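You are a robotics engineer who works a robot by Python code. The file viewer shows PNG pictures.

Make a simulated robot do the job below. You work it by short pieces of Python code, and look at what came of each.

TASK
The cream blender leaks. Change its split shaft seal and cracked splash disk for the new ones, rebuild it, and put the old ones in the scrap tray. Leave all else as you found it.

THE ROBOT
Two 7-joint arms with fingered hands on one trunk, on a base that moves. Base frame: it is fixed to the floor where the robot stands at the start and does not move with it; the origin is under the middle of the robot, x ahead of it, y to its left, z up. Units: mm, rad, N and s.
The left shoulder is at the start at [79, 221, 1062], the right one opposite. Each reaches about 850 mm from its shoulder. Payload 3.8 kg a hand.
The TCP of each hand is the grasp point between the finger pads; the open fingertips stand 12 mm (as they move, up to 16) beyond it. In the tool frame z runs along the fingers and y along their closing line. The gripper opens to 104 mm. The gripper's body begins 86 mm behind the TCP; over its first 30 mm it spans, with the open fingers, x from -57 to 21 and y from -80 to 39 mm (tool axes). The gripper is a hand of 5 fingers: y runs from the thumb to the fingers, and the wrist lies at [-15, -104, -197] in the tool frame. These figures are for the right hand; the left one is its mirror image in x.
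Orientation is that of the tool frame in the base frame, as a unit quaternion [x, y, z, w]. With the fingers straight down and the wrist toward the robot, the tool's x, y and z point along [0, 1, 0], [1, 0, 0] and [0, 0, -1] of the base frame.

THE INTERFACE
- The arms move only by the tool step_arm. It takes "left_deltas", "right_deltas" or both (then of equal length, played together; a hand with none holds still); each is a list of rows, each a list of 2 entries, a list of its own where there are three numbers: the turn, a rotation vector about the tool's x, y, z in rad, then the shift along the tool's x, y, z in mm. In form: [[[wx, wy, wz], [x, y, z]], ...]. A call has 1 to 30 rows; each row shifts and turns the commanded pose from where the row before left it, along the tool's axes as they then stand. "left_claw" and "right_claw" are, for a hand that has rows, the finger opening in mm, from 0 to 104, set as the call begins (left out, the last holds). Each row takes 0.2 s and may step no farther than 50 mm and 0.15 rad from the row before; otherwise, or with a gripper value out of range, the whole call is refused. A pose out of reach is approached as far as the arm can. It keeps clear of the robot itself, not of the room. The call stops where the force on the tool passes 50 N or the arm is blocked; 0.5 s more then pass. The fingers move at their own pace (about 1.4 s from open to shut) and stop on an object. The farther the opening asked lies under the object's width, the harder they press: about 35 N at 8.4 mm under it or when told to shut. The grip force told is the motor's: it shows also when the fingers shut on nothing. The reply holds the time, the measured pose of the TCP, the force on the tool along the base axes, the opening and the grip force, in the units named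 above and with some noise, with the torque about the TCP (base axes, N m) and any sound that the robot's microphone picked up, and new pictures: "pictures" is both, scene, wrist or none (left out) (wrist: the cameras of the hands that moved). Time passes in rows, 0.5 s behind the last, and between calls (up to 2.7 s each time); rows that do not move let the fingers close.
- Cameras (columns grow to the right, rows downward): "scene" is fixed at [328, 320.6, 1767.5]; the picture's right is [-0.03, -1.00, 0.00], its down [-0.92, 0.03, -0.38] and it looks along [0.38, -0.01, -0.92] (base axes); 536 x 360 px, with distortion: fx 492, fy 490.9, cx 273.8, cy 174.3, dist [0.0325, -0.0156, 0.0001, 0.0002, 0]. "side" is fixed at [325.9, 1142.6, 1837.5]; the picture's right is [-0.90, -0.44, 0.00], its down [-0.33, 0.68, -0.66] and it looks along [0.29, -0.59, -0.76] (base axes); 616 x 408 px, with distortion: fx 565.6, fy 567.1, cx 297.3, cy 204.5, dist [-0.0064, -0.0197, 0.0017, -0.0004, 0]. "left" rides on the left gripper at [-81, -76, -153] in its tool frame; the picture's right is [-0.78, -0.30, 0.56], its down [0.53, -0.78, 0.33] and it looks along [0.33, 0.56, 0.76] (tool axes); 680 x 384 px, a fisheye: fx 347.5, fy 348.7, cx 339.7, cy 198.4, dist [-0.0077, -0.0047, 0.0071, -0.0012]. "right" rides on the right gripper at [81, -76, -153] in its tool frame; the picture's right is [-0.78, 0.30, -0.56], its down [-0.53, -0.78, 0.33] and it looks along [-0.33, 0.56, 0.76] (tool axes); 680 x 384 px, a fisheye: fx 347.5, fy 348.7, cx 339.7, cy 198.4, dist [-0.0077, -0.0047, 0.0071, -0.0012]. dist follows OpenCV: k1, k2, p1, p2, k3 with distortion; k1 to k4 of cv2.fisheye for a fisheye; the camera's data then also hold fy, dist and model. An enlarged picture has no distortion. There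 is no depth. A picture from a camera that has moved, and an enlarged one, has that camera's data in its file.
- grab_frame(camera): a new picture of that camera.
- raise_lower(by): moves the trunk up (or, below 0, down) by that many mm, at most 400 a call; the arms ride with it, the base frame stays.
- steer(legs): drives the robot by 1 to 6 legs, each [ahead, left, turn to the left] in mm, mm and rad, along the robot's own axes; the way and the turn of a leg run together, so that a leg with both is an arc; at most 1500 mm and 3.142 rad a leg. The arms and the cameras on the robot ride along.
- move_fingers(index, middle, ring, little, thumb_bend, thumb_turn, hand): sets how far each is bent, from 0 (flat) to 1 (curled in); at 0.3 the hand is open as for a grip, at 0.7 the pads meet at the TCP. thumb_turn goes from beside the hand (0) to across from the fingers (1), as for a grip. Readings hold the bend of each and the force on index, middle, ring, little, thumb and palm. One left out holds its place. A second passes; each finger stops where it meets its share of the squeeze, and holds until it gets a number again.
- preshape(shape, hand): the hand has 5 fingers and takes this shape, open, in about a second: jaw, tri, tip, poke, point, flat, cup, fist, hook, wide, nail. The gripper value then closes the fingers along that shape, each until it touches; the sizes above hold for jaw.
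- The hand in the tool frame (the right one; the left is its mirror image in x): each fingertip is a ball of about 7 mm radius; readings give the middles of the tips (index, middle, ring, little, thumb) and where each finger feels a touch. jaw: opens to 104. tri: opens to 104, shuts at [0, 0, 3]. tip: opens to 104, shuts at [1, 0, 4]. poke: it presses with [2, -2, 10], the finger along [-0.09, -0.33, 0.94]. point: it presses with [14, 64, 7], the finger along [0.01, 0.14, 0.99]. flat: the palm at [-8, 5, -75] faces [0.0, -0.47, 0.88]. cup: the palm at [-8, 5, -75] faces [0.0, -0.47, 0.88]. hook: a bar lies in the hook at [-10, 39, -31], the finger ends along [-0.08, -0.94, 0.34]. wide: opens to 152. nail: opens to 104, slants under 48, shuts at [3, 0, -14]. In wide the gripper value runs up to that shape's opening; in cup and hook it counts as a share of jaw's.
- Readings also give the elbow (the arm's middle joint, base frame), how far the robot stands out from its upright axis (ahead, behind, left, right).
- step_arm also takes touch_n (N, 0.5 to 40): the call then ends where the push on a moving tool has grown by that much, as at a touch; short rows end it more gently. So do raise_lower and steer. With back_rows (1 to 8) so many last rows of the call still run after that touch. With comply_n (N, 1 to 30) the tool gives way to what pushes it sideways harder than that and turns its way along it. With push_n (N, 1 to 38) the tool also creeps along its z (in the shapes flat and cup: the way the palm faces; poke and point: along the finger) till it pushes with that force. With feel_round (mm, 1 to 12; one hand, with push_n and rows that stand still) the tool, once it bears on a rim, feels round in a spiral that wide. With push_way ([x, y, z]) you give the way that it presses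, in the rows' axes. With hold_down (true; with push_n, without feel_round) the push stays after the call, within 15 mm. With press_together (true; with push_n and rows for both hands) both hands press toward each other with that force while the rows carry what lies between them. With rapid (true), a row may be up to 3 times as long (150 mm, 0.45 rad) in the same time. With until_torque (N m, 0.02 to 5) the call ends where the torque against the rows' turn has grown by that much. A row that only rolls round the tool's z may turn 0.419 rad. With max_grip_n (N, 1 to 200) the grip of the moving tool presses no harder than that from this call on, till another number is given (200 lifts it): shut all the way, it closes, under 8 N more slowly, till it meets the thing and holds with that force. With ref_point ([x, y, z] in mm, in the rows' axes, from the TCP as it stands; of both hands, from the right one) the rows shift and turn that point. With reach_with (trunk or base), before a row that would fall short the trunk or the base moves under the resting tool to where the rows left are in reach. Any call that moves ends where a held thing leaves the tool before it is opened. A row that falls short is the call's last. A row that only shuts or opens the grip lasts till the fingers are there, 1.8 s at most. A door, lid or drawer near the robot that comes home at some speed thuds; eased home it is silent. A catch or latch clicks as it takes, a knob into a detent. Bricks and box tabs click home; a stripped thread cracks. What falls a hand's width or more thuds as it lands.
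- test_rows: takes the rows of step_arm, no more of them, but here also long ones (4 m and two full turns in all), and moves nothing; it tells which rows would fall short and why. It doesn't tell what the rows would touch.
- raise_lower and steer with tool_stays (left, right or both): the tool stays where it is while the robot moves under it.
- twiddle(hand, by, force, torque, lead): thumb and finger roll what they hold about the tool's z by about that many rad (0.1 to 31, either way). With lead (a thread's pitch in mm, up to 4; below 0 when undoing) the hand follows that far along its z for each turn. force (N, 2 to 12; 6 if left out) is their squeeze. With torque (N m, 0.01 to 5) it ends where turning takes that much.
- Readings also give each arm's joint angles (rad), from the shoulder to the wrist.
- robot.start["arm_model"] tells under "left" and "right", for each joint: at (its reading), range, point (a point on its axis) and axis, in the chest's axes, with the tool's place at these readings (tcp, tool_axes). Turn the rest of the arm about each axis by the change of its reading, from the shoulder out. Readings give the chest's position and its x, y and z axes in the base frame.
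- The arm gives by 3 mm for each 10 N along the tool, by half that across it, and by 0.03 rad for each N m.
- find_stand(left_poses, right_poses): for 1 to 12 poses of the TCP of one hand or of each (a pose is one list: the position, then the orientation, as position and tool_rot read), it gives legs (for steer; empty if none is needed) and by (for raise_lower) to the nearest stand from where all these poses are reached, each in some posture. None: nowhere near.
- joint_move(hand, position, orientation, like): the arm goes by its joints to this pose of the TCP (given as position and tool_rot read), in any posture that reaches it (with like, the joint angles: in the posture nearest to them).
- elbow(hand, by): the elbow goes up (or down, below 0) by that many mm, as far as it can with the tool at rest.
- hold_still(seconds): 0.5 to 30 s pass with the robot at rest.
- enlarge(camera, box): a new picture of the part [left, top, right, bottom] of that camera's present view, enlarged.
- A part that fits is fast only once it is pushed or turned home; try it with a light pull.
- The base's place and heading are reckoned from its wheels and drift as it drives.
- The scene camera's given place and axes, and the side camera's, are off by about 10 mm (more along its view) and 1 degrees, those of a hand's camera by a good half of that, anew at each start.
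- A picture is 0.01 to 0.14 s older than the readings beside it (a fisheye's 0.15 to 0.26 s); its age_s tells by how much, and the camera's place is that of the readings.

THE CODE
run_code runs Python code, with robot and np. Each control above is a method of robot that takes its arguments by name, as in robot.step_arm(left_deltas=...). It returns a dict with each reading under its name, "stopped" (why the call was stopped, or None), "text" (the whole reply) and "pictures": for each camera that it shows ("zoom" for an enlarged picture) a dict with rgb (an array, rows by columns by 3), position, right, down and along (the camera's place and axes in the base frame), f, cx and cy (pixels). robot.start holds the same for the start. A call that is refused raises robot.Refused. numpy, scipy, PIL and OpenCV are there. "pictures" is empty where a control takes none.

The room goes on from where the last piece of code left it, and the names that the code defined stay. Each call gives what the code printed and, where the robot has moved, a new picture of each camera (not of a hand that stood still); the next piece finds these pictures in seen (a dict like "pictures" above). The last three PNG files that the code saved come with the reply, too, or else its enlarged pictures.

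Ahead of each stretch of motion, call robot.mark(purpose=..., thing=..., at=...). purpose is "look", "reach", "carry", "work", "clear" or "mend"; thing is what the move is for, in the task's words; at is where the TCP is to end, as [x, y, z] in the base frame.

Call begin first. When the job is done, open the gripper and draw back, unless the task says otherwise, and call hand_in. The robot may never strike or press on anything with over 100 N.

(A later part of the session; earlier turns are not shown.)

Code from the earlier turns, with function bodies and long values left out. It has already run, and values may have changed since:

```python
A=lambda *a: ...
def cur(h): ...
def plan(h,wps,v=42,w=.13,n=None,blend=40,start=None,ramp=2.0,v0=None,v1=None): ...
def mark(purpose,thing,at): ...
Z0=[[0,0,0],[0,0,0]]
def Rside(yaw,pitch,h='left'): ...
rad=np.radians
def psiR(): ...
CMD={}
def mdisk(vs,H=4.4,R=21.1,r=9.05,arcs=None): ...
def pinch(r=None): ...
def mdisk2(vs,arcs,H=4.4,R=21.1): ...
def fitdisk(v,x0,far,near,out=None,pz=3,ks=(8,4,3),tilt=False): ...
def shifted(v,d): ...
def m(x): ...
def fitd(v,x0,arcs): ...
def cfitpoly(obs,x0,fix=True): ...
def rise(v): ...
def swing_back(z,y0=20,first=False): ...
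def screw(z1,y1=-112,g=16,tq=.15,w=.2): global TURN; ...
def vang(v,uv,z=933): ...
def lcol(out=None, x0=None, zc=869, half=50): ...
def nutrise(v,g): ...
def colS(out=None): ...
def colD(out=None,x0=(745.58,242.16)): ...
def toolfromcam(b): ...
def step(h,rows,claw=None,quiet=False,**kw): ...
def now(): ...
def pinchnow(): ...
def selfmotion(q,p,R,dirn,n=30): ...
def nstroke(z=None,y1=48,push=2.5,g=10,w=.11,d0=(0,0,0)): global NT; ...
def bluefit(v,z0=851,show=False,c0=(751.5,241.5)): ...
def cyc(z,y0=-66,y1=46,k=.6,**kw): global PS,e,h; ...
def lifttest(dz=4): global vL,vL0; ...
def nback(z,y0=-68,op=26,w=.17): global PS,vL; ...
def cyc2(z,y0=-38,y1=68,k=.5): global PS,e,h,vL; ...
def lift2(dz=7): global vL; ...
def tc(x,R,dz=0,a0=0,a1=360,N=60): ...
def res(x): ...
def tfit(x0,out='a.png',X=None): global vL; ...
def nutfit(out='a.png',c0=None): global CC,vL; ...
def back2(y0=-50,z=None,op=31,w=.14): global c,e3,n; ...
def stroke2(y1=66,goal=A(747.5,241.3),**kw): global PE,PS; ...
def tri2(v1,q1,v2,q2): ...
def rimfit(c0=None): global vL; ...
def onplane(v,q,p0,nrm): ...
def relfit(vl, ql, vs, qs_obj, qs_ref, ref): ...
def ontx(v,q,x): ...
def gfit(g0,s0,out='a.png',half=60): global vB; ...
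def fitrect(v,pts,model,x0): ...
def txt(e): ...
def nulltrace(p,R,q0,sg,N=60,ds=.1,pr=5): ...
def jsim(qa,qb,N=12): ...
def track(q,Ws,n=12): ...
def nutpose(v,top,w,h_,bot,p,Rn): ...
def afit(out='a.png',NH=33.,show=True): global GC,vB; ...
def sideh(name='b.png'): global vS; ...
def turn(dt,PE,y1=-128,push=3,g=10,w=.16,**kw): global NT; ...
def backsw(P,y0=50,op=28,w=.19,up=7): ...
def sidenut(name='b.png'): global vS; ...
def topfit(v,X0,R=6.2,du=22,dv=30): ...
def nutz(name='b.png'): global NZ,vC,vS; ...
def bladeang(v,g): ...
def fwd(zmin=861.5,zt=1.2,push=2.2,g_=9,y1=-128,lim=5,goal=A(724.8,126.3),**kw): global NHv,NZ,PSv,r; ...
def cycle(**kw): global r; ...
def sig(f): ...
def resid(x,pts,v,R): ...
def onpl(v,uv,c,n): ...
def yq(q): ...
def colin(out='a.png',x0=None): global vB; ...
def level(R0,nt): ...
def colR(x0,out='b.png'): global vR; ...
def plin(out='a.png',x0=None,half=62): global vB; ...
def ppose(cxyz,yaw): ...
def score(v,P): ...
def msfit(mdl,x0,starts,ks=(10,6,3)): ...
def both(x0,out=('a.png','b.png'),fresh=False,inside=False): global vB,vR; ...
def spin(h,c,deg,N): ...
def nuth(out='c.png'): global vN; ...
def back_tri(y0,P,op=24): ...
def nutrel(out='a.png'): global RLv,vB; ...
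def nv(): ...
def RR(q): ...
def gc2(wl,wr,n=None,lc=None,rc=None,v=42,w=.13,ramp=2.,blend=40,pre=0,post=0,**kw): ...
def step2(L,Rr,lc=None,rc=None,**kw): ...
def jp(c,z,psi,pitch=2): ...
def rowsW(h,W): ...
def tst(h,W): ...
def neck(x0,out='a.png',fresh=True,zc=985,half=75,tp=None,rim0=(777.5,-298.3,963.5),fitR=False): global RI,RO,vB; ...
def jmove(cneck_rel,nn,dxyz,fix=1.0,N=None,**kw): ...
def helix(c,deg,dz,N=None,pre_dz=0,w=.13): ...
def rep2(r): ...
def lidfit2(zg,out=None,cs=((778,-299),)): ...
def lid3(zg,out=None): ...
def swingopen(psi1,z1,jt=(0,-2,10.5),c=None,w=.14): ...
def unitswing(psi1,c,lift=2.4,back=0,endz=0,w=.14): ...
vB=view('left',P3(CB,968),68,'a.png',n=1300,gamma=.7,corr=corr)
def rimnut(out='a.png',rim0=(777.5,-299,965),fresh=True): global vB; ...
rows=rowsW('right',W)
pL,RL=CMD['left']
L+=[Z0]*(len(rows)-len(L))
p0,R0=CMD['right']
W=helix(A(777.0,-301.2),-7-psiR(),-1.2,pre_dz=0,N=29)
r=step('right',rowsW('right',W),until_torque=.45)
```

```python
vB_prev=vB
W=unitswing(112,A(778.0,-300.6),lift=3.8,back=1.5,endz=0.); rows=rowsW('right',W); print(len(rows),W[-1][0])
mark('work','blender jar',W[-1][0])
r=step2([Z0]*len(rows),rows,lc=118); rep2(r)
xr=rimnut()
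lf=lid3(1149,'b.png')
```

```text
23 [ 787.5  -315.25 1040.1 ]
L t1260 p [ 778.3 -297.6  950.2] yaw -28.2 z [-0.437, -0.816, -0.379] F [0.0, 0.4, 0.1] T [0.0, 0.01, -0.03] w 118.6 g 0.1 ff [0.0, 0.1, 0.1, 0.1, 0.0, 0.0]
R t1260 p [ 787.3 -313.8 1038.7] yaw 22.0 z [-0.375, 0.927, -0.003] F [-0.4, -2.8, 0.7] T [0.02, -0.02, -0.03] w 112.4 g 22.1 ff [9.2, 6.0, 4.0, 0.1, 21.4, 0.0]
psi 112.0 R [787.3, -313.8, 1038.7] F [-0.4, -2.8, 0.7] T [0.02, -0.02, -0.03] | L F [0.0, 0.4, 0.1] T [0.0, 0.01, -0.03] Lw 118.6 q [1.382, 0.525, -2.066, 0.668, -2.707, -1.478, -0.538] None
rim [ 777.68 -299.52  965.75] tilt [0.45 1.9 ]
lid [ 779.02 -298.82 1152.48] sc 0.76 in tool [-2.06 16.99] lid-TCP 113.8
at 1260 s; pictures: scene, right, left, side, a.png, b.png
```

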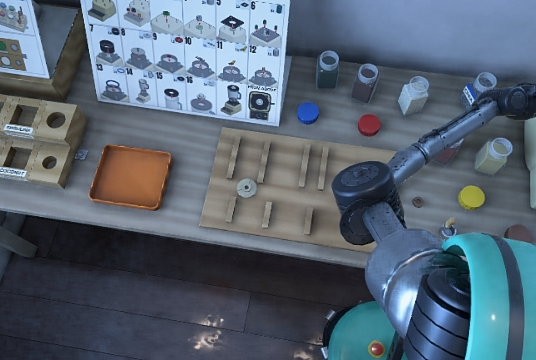

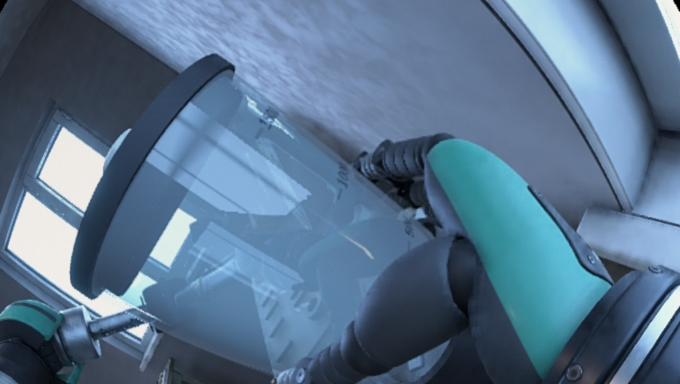

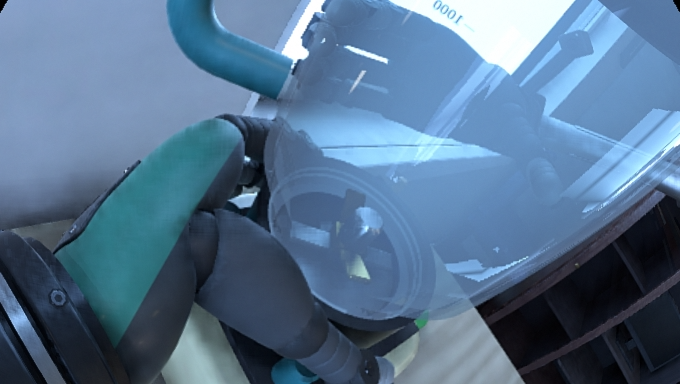

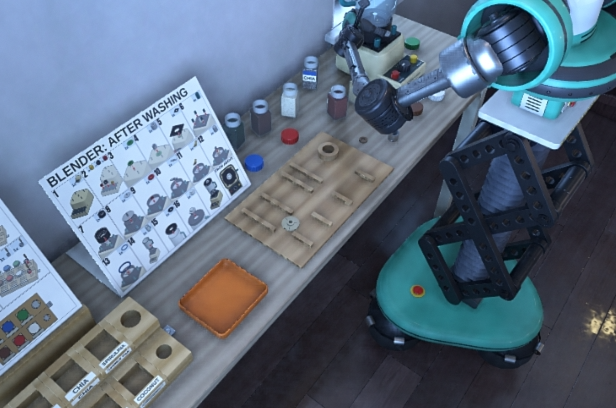

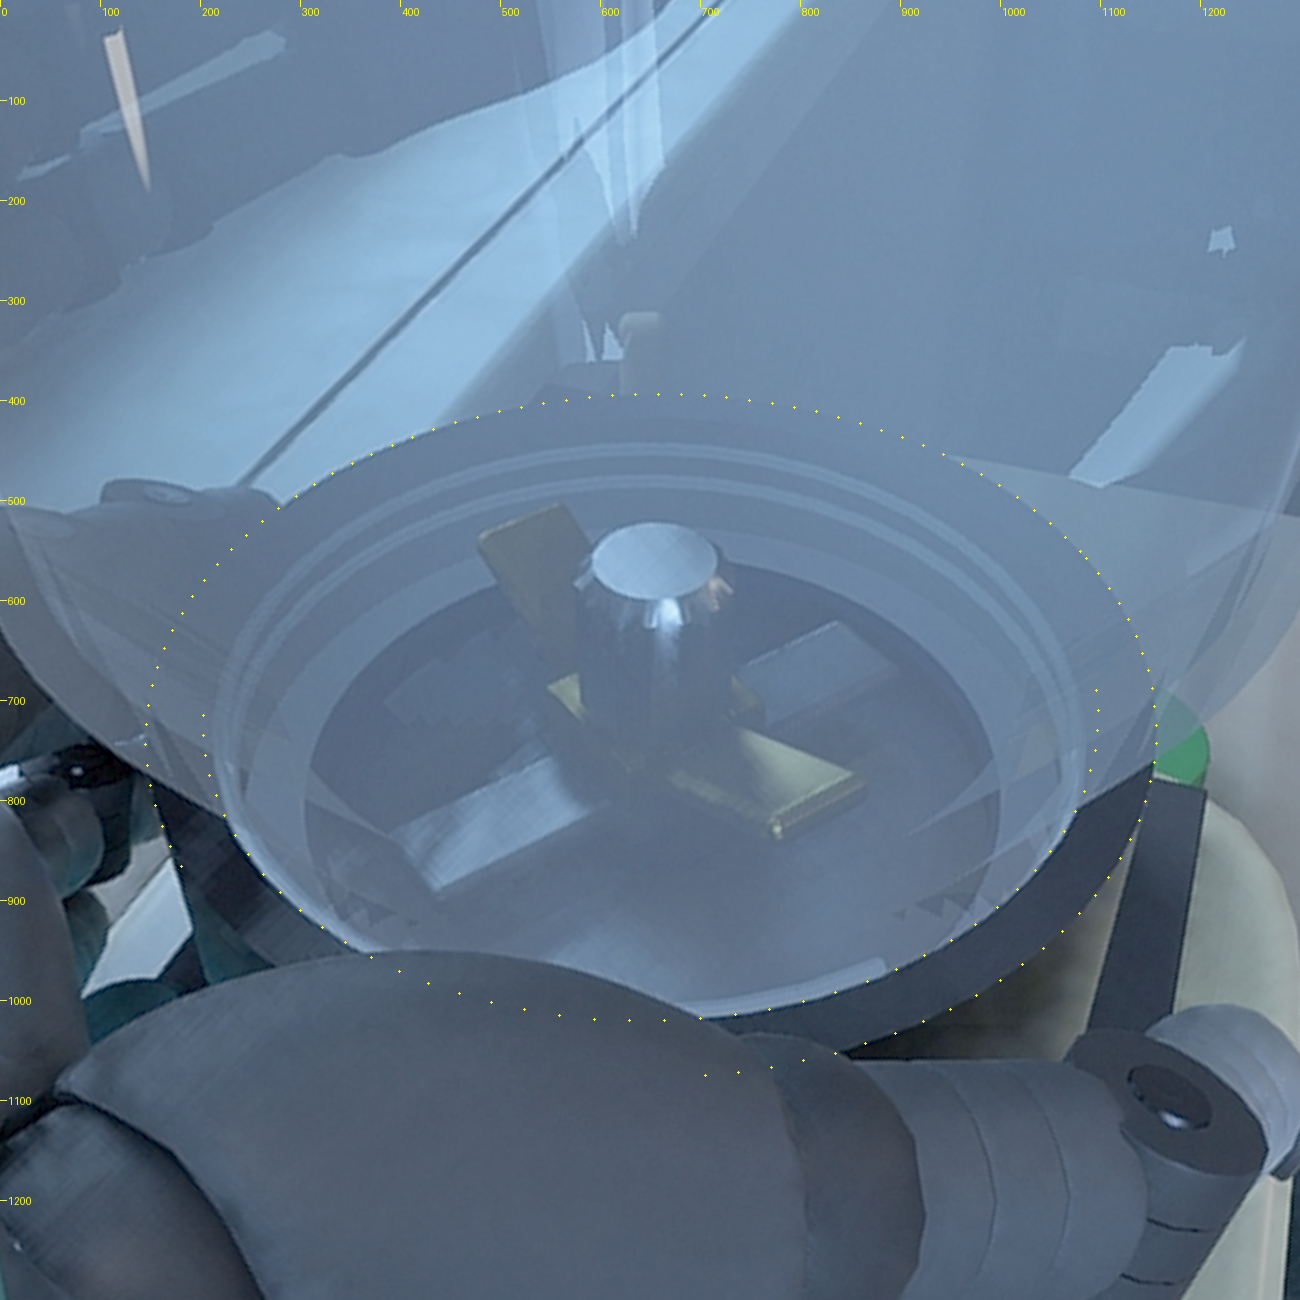

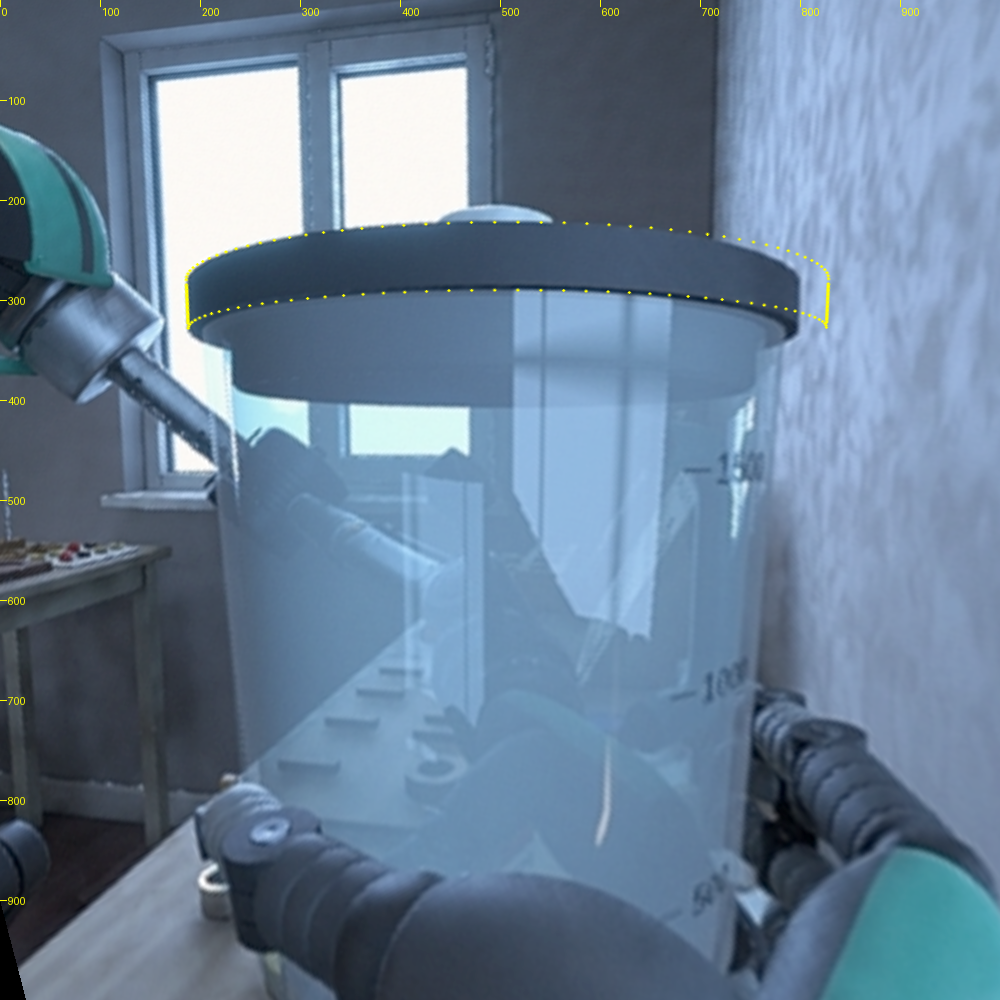

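```python
p0,R0=CMD['right']; Rn=Rside(rad(112),0,'right'); pn=A(783.0,-308.4,1042.5)
mark('reach','blender jar',pn)
rows=[Z0]*2+plan('right',[(pn,Rn)],n=3,start=CMD['right'])
r=step('right',rows,134); rep2(r)
xr=rimnut()
lf=lid3(1149,'b.png')
```

```text
R t1262 p [ 782.  -307.5 1042. ] yaw 22.1 z [-0.376, 0.927, -0.004] F [-0.2, -1.8, -0.5] T [0.02, -0.04, 0.06] w 138.6 g 0.1 ff [0.1, 0.0, 0.1, 0.0, 1.3, 0.0]
psi 112.1 R [782.0, -307.5, 1042.0] F [-0.2, -1.8, -0.5] T [0.02, -0.04, 0.06] | L F [-0.5, -0.3, 0.6] T [-0.01, 0.0, 0.01] Lw 118.6 q [1.405, 0.564, -2.072, 0.761, -2.712, -1.431, -0.553] None
rim [ 775.5  -299.46  964.6 ] tilt [0.38 0.39]
lid [ 775.4  -295.97 1150.89] sc 0.85 in tool [-1.78 13.16] lid-TCP 108.9
at 1262 s; pictures: scene, right, side, a.png, b.png
```

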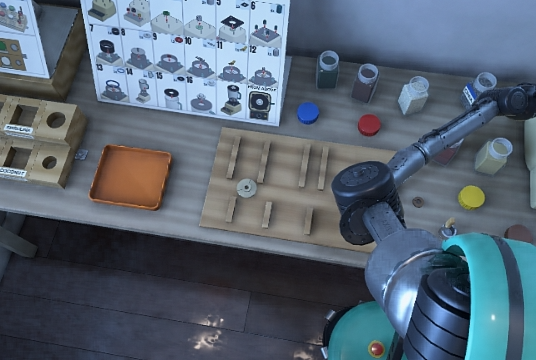

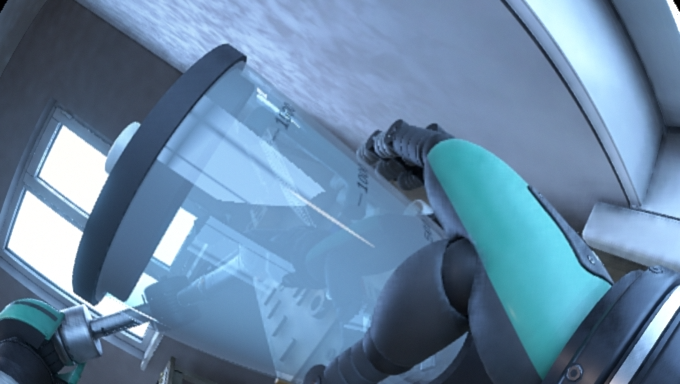

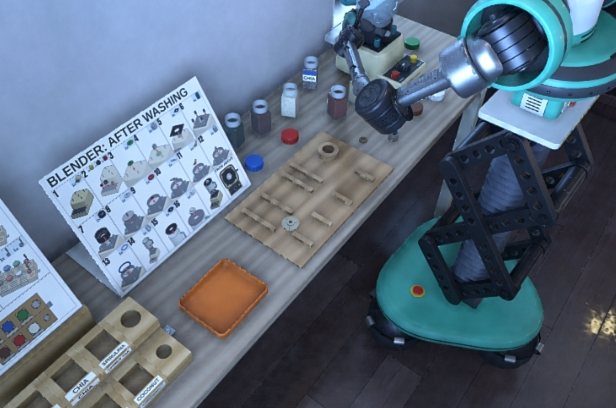

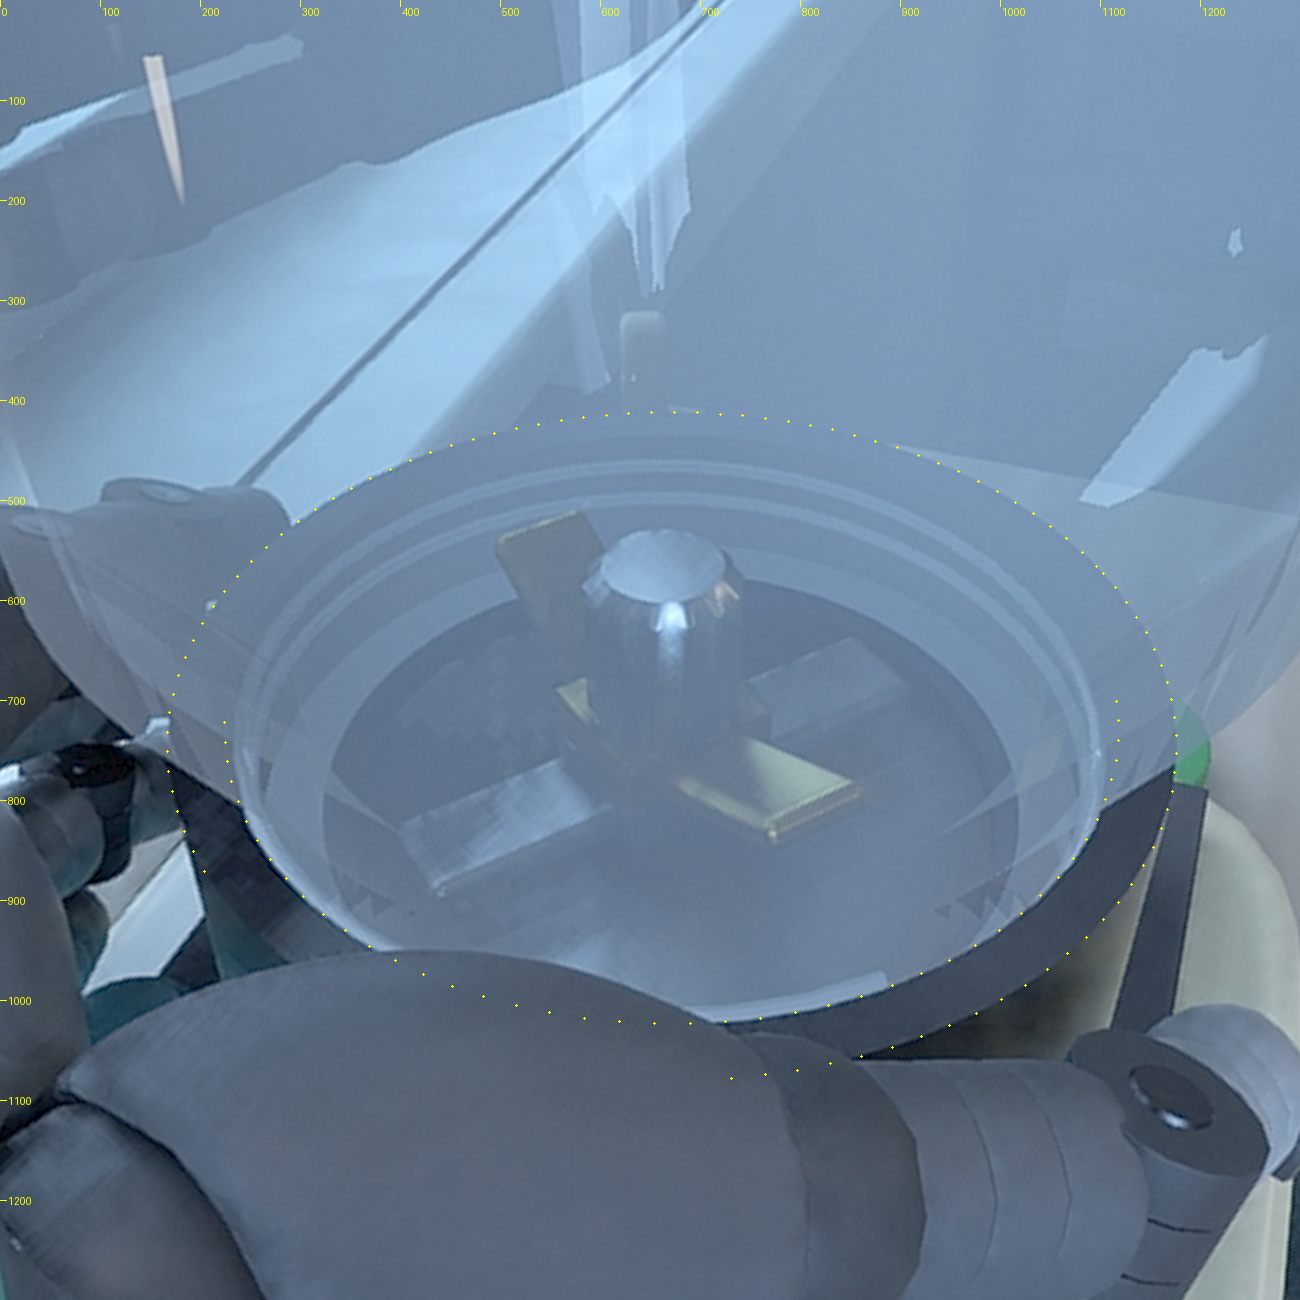

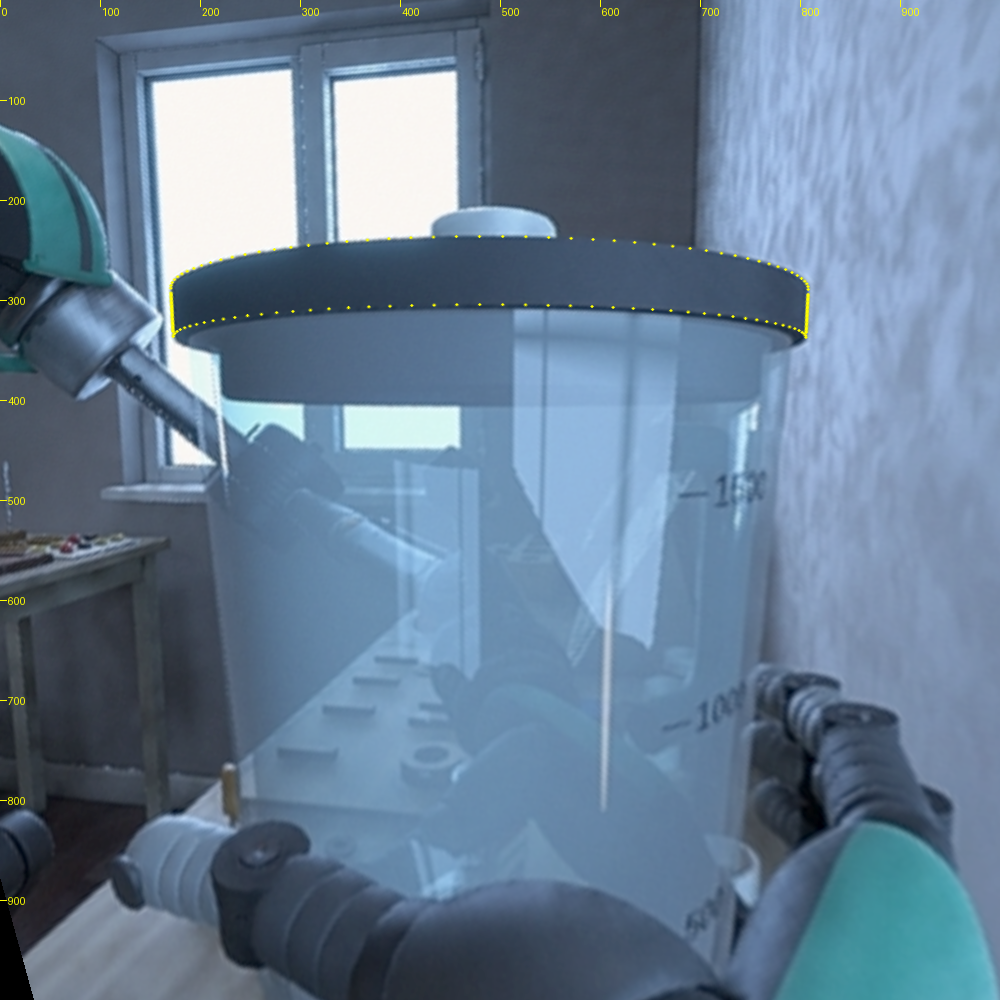

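```python
mark('work','blender collar',cur('left')[0])
r=step('left',[Z0],84); rep2(r)
mark('work','blender jar',cur('right')[0])
p0,R0=CMD['right']
r=step('right',rowsW('right',[(p0,R0),(p0+A(.2,-.5,0),R0),(p0+A(.4,-1,0),R0)]),95,max_grip_n=26); rep2(r)
W=helix(A(777.0,-301.0),-7-psiR(),-1.0,pre_dz=0,N=30)
mark('work','blender jar',W[-1][0])
r=step('right',rowsW('right',W),until_torque=.45); rep2(r); print(CMD['right'][0])
lf=lid3(1149,'b.png')
xr=rimnut()
```

```text
L t1263 p [ 779.  -295.4  949.5] yaw -28.4 z [-0.438, -0.815, -0.379] F [2.5, 2.1, 0.2] T [-0.1, -0.2, -0.21] w 98.3 g 35.0 ff [22.5, 7.9, 4.7, 7.0, 39.4, 0.1]
psi 112.2 R [782.6, -307.5, 1041.7] F [-0.3, -1.0, 0.2] T [0.0, 0.01, -0.03] | L F [2.5, 2.1, 0.2] T [-0.1, -0.2, -0.21] Lw 98.3 q [1.405, 0.565, -2.072, 0.764, -2.712, -1.431, -0.555] None
R t1265 p [ 785.4 -308.  1045.1] yaw 21.8 z [-0.371, 0.929, -0.004] F [6.1, 0.2, 0.7] T [0.02, -0.03, -0.03] w 120.0 g 4.8 ff [9.7, 0.0, 0.3, 0.0, 4.0, 0.1]
psi 111.8 R [785.4, -308.0, 1045.1] F [6.1, 0.2, 0.7] T [0.02, -0.03, -0.03] | L F [2.3, 2.1, 0.9] T [-0.06, -0.25, -0.12] Lw 98.2 q [1.407, 0.564, -2.07, 0.757, -2.71, -1.429, -0.552] None
R t1270 p [ 765.  -306.5 1042.7] yaw -73.0 z [0.956, 0.292, -0.004] F [-2.2, -3.3, -0.5] T [0.0, -0.05, 0.23] w 111.0 g 15.6 ff [16.0, 3.0, 1.0, 0.0, 19.4, 0.1]
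   stopped: stopped in row 24 (right hand): the torque grew by the amount asked; the commanded pose is now the measured one []
psi 17.0 R [765.0, -306.5, 1042.7] F [-2.2, -3.3, -0.5] T [0.0, -0.05, 0.23] | L F [2.8, 0.9, 0.0] T [-0.03, -0.04, -0.28] Lw 98.1 q [0.878, 0.901, -1.536, 2.103, -0.723, -1.384, -2.92] stopped in row 24 (right hand): the torque grew by the amount asked; the commanded pose is now the measured one
[ 765.77 -305.87 1042.7 ]
lid [ 782.86 -298.86 1149.7 ] sc 0.75 in tool [-2.09 19.31] lid-TCP 107.0
rim [ 776.85 -298.8   964.21] tilt [0.52 0.01]
at 1270 s; pictures: scene, right, left, side, b.png, a.png
```

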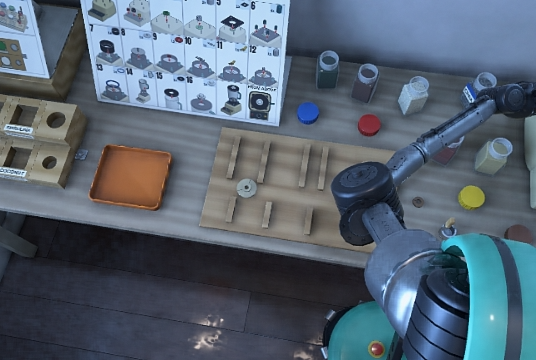

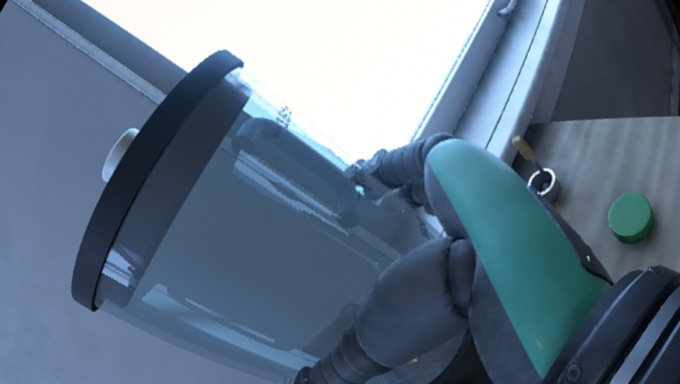

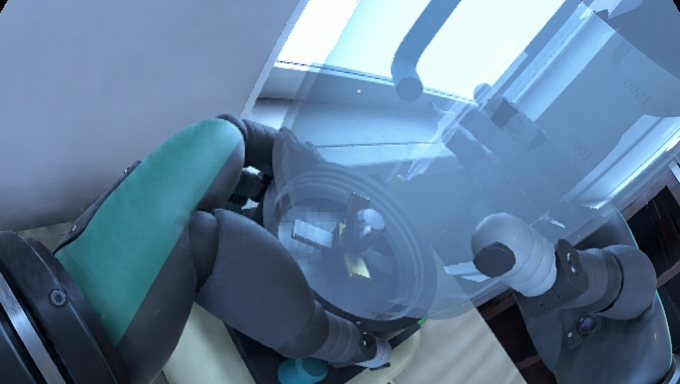

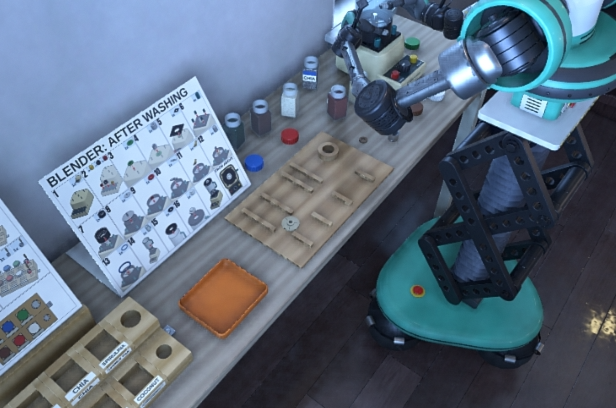

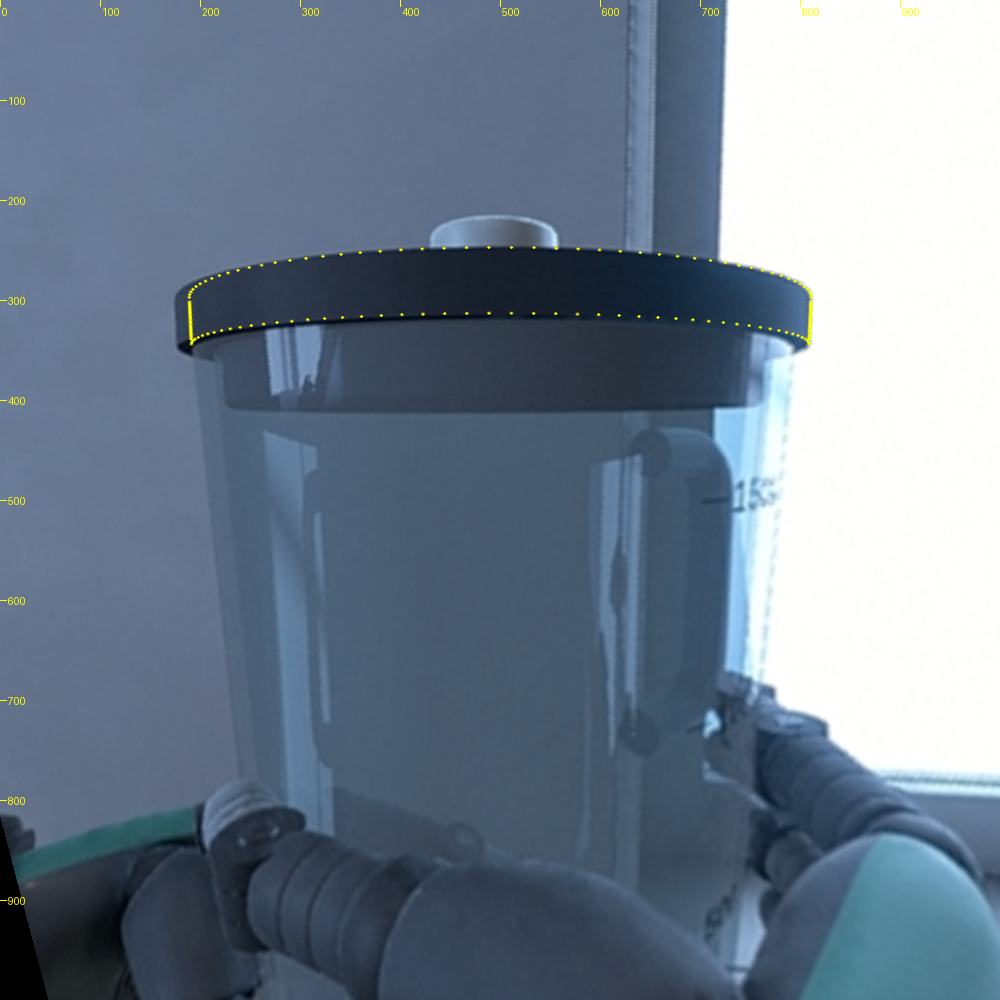

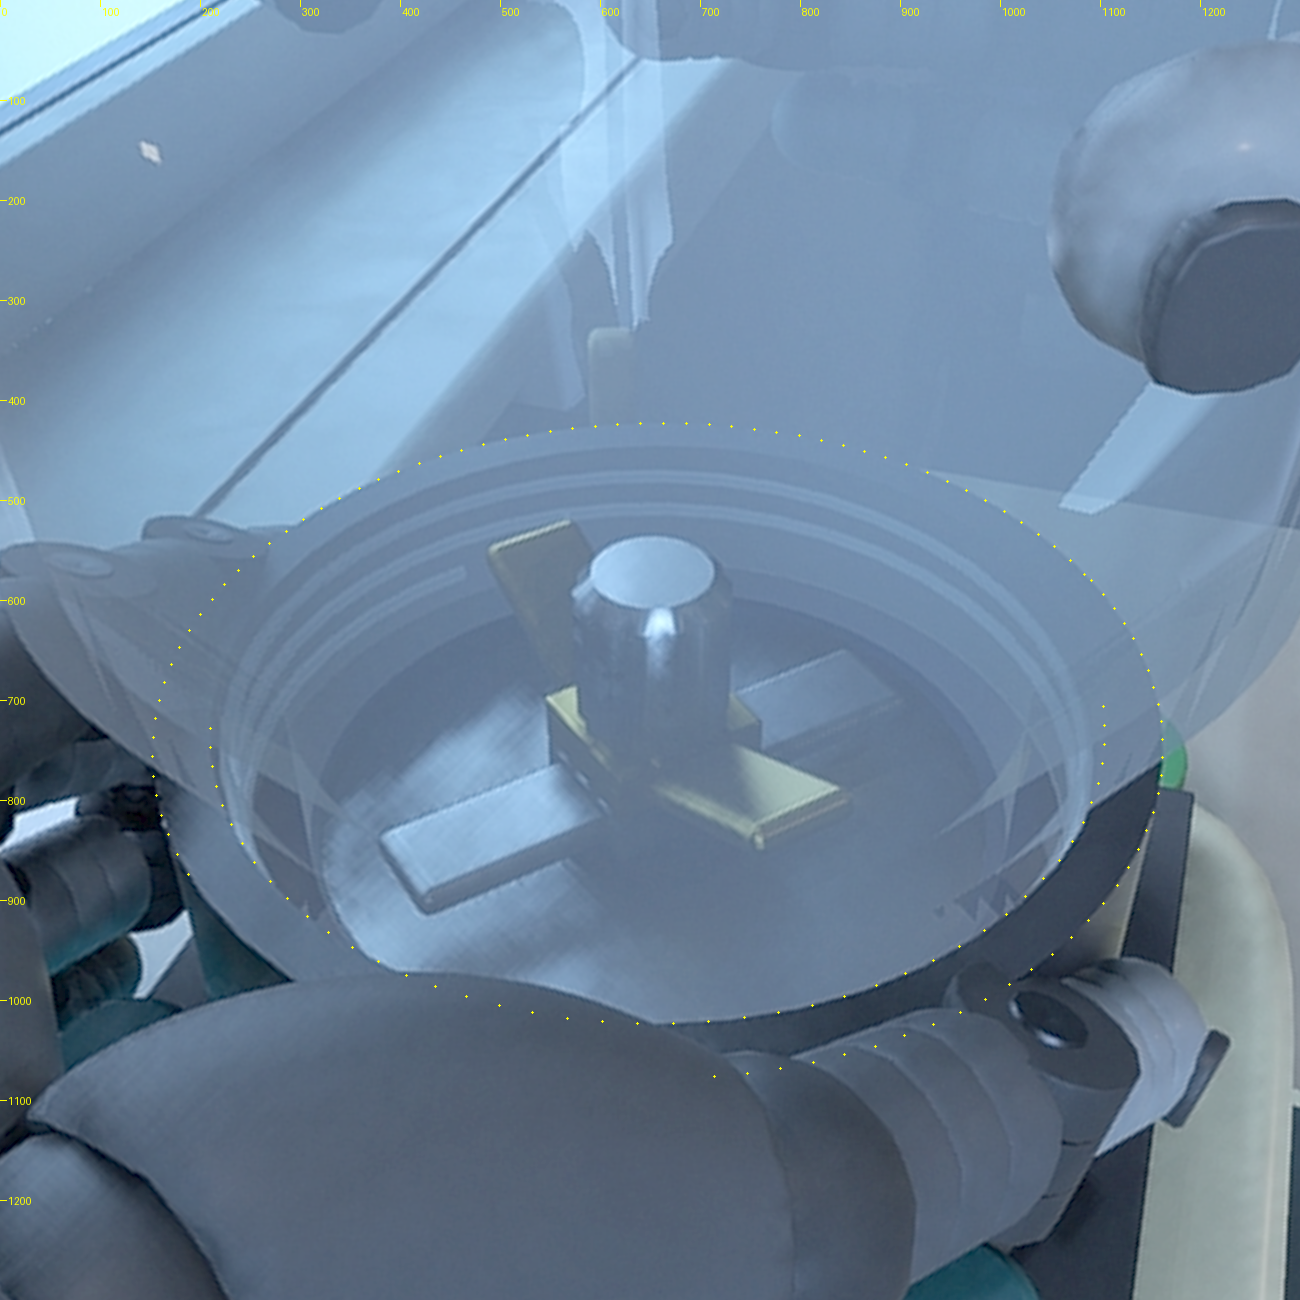

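```python
vB_prev=vB
W=helix(A(777.5,-300.5),-14,0,N=14)
r=step('right',rowsW('right',W),until_torque=.45); rep2(r); print(r['text'][-400:])
lf=lid3(1149,'b.png')
xr=rimnut()
```

```text
R t1272 p [ 765.4 -306.3 1041.9] yaw -74.6 z [0.964, 0.265, -0.003] F [-1.6, -1.6, -0.3] T [0.0, -0.01, 0.22] w 109.9 g 25.9 ff [24.9, 6.4, 3.8, 0.0, 34.0, 0.0]
   stopped: stopped in row 5 (right hand): the torque grew by the amount asked; the commanded pose is now the measured one []
psi 15.4 R [765.4, -306.3, 1041.9] F [-1.6, -1.6, -0.3] T [0.0, -0.01, 0.22] | L F [2.7, -1.1, 0.1] T [-0.07, 0.01, -0.19] Lw 98.2 q [0.871, 0.878, -1.529, 2.101, -0.717, -1.424, -2.937] stopped in row 5 (right hand): the torque grew by the amount asked; the commanded pose is now the measured one
ol's z of: [5.236, -0.873]
trunk travel left (down, up): [-327.0, 129.0]
robot x, y, heading: [295.0, -58.5, -0.24]
stands out: [606.0, 352.0, 387.0, 490.0]
chest position: [281.4, -59.6, 1255.5]
chest axes: [[0.9694, -0.2412, -0.0462], [0.2415, 0.9704, 0.0006], [0.0447, -0.0118, 0.9989]]
stopped in row 5 (right hand): the torque grew by the amount asked; the commanded pose is now the measured one
lid [ 779.82 -295.99 1148.71] sc 0.71 in tool [-6.12 16.63] lid-TCP 106.8
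rim [ 775.86 -298.51  964.87] tilt [0.84 0.35]
at 1272 s; pictures: scene, side, b.png, a.png
```

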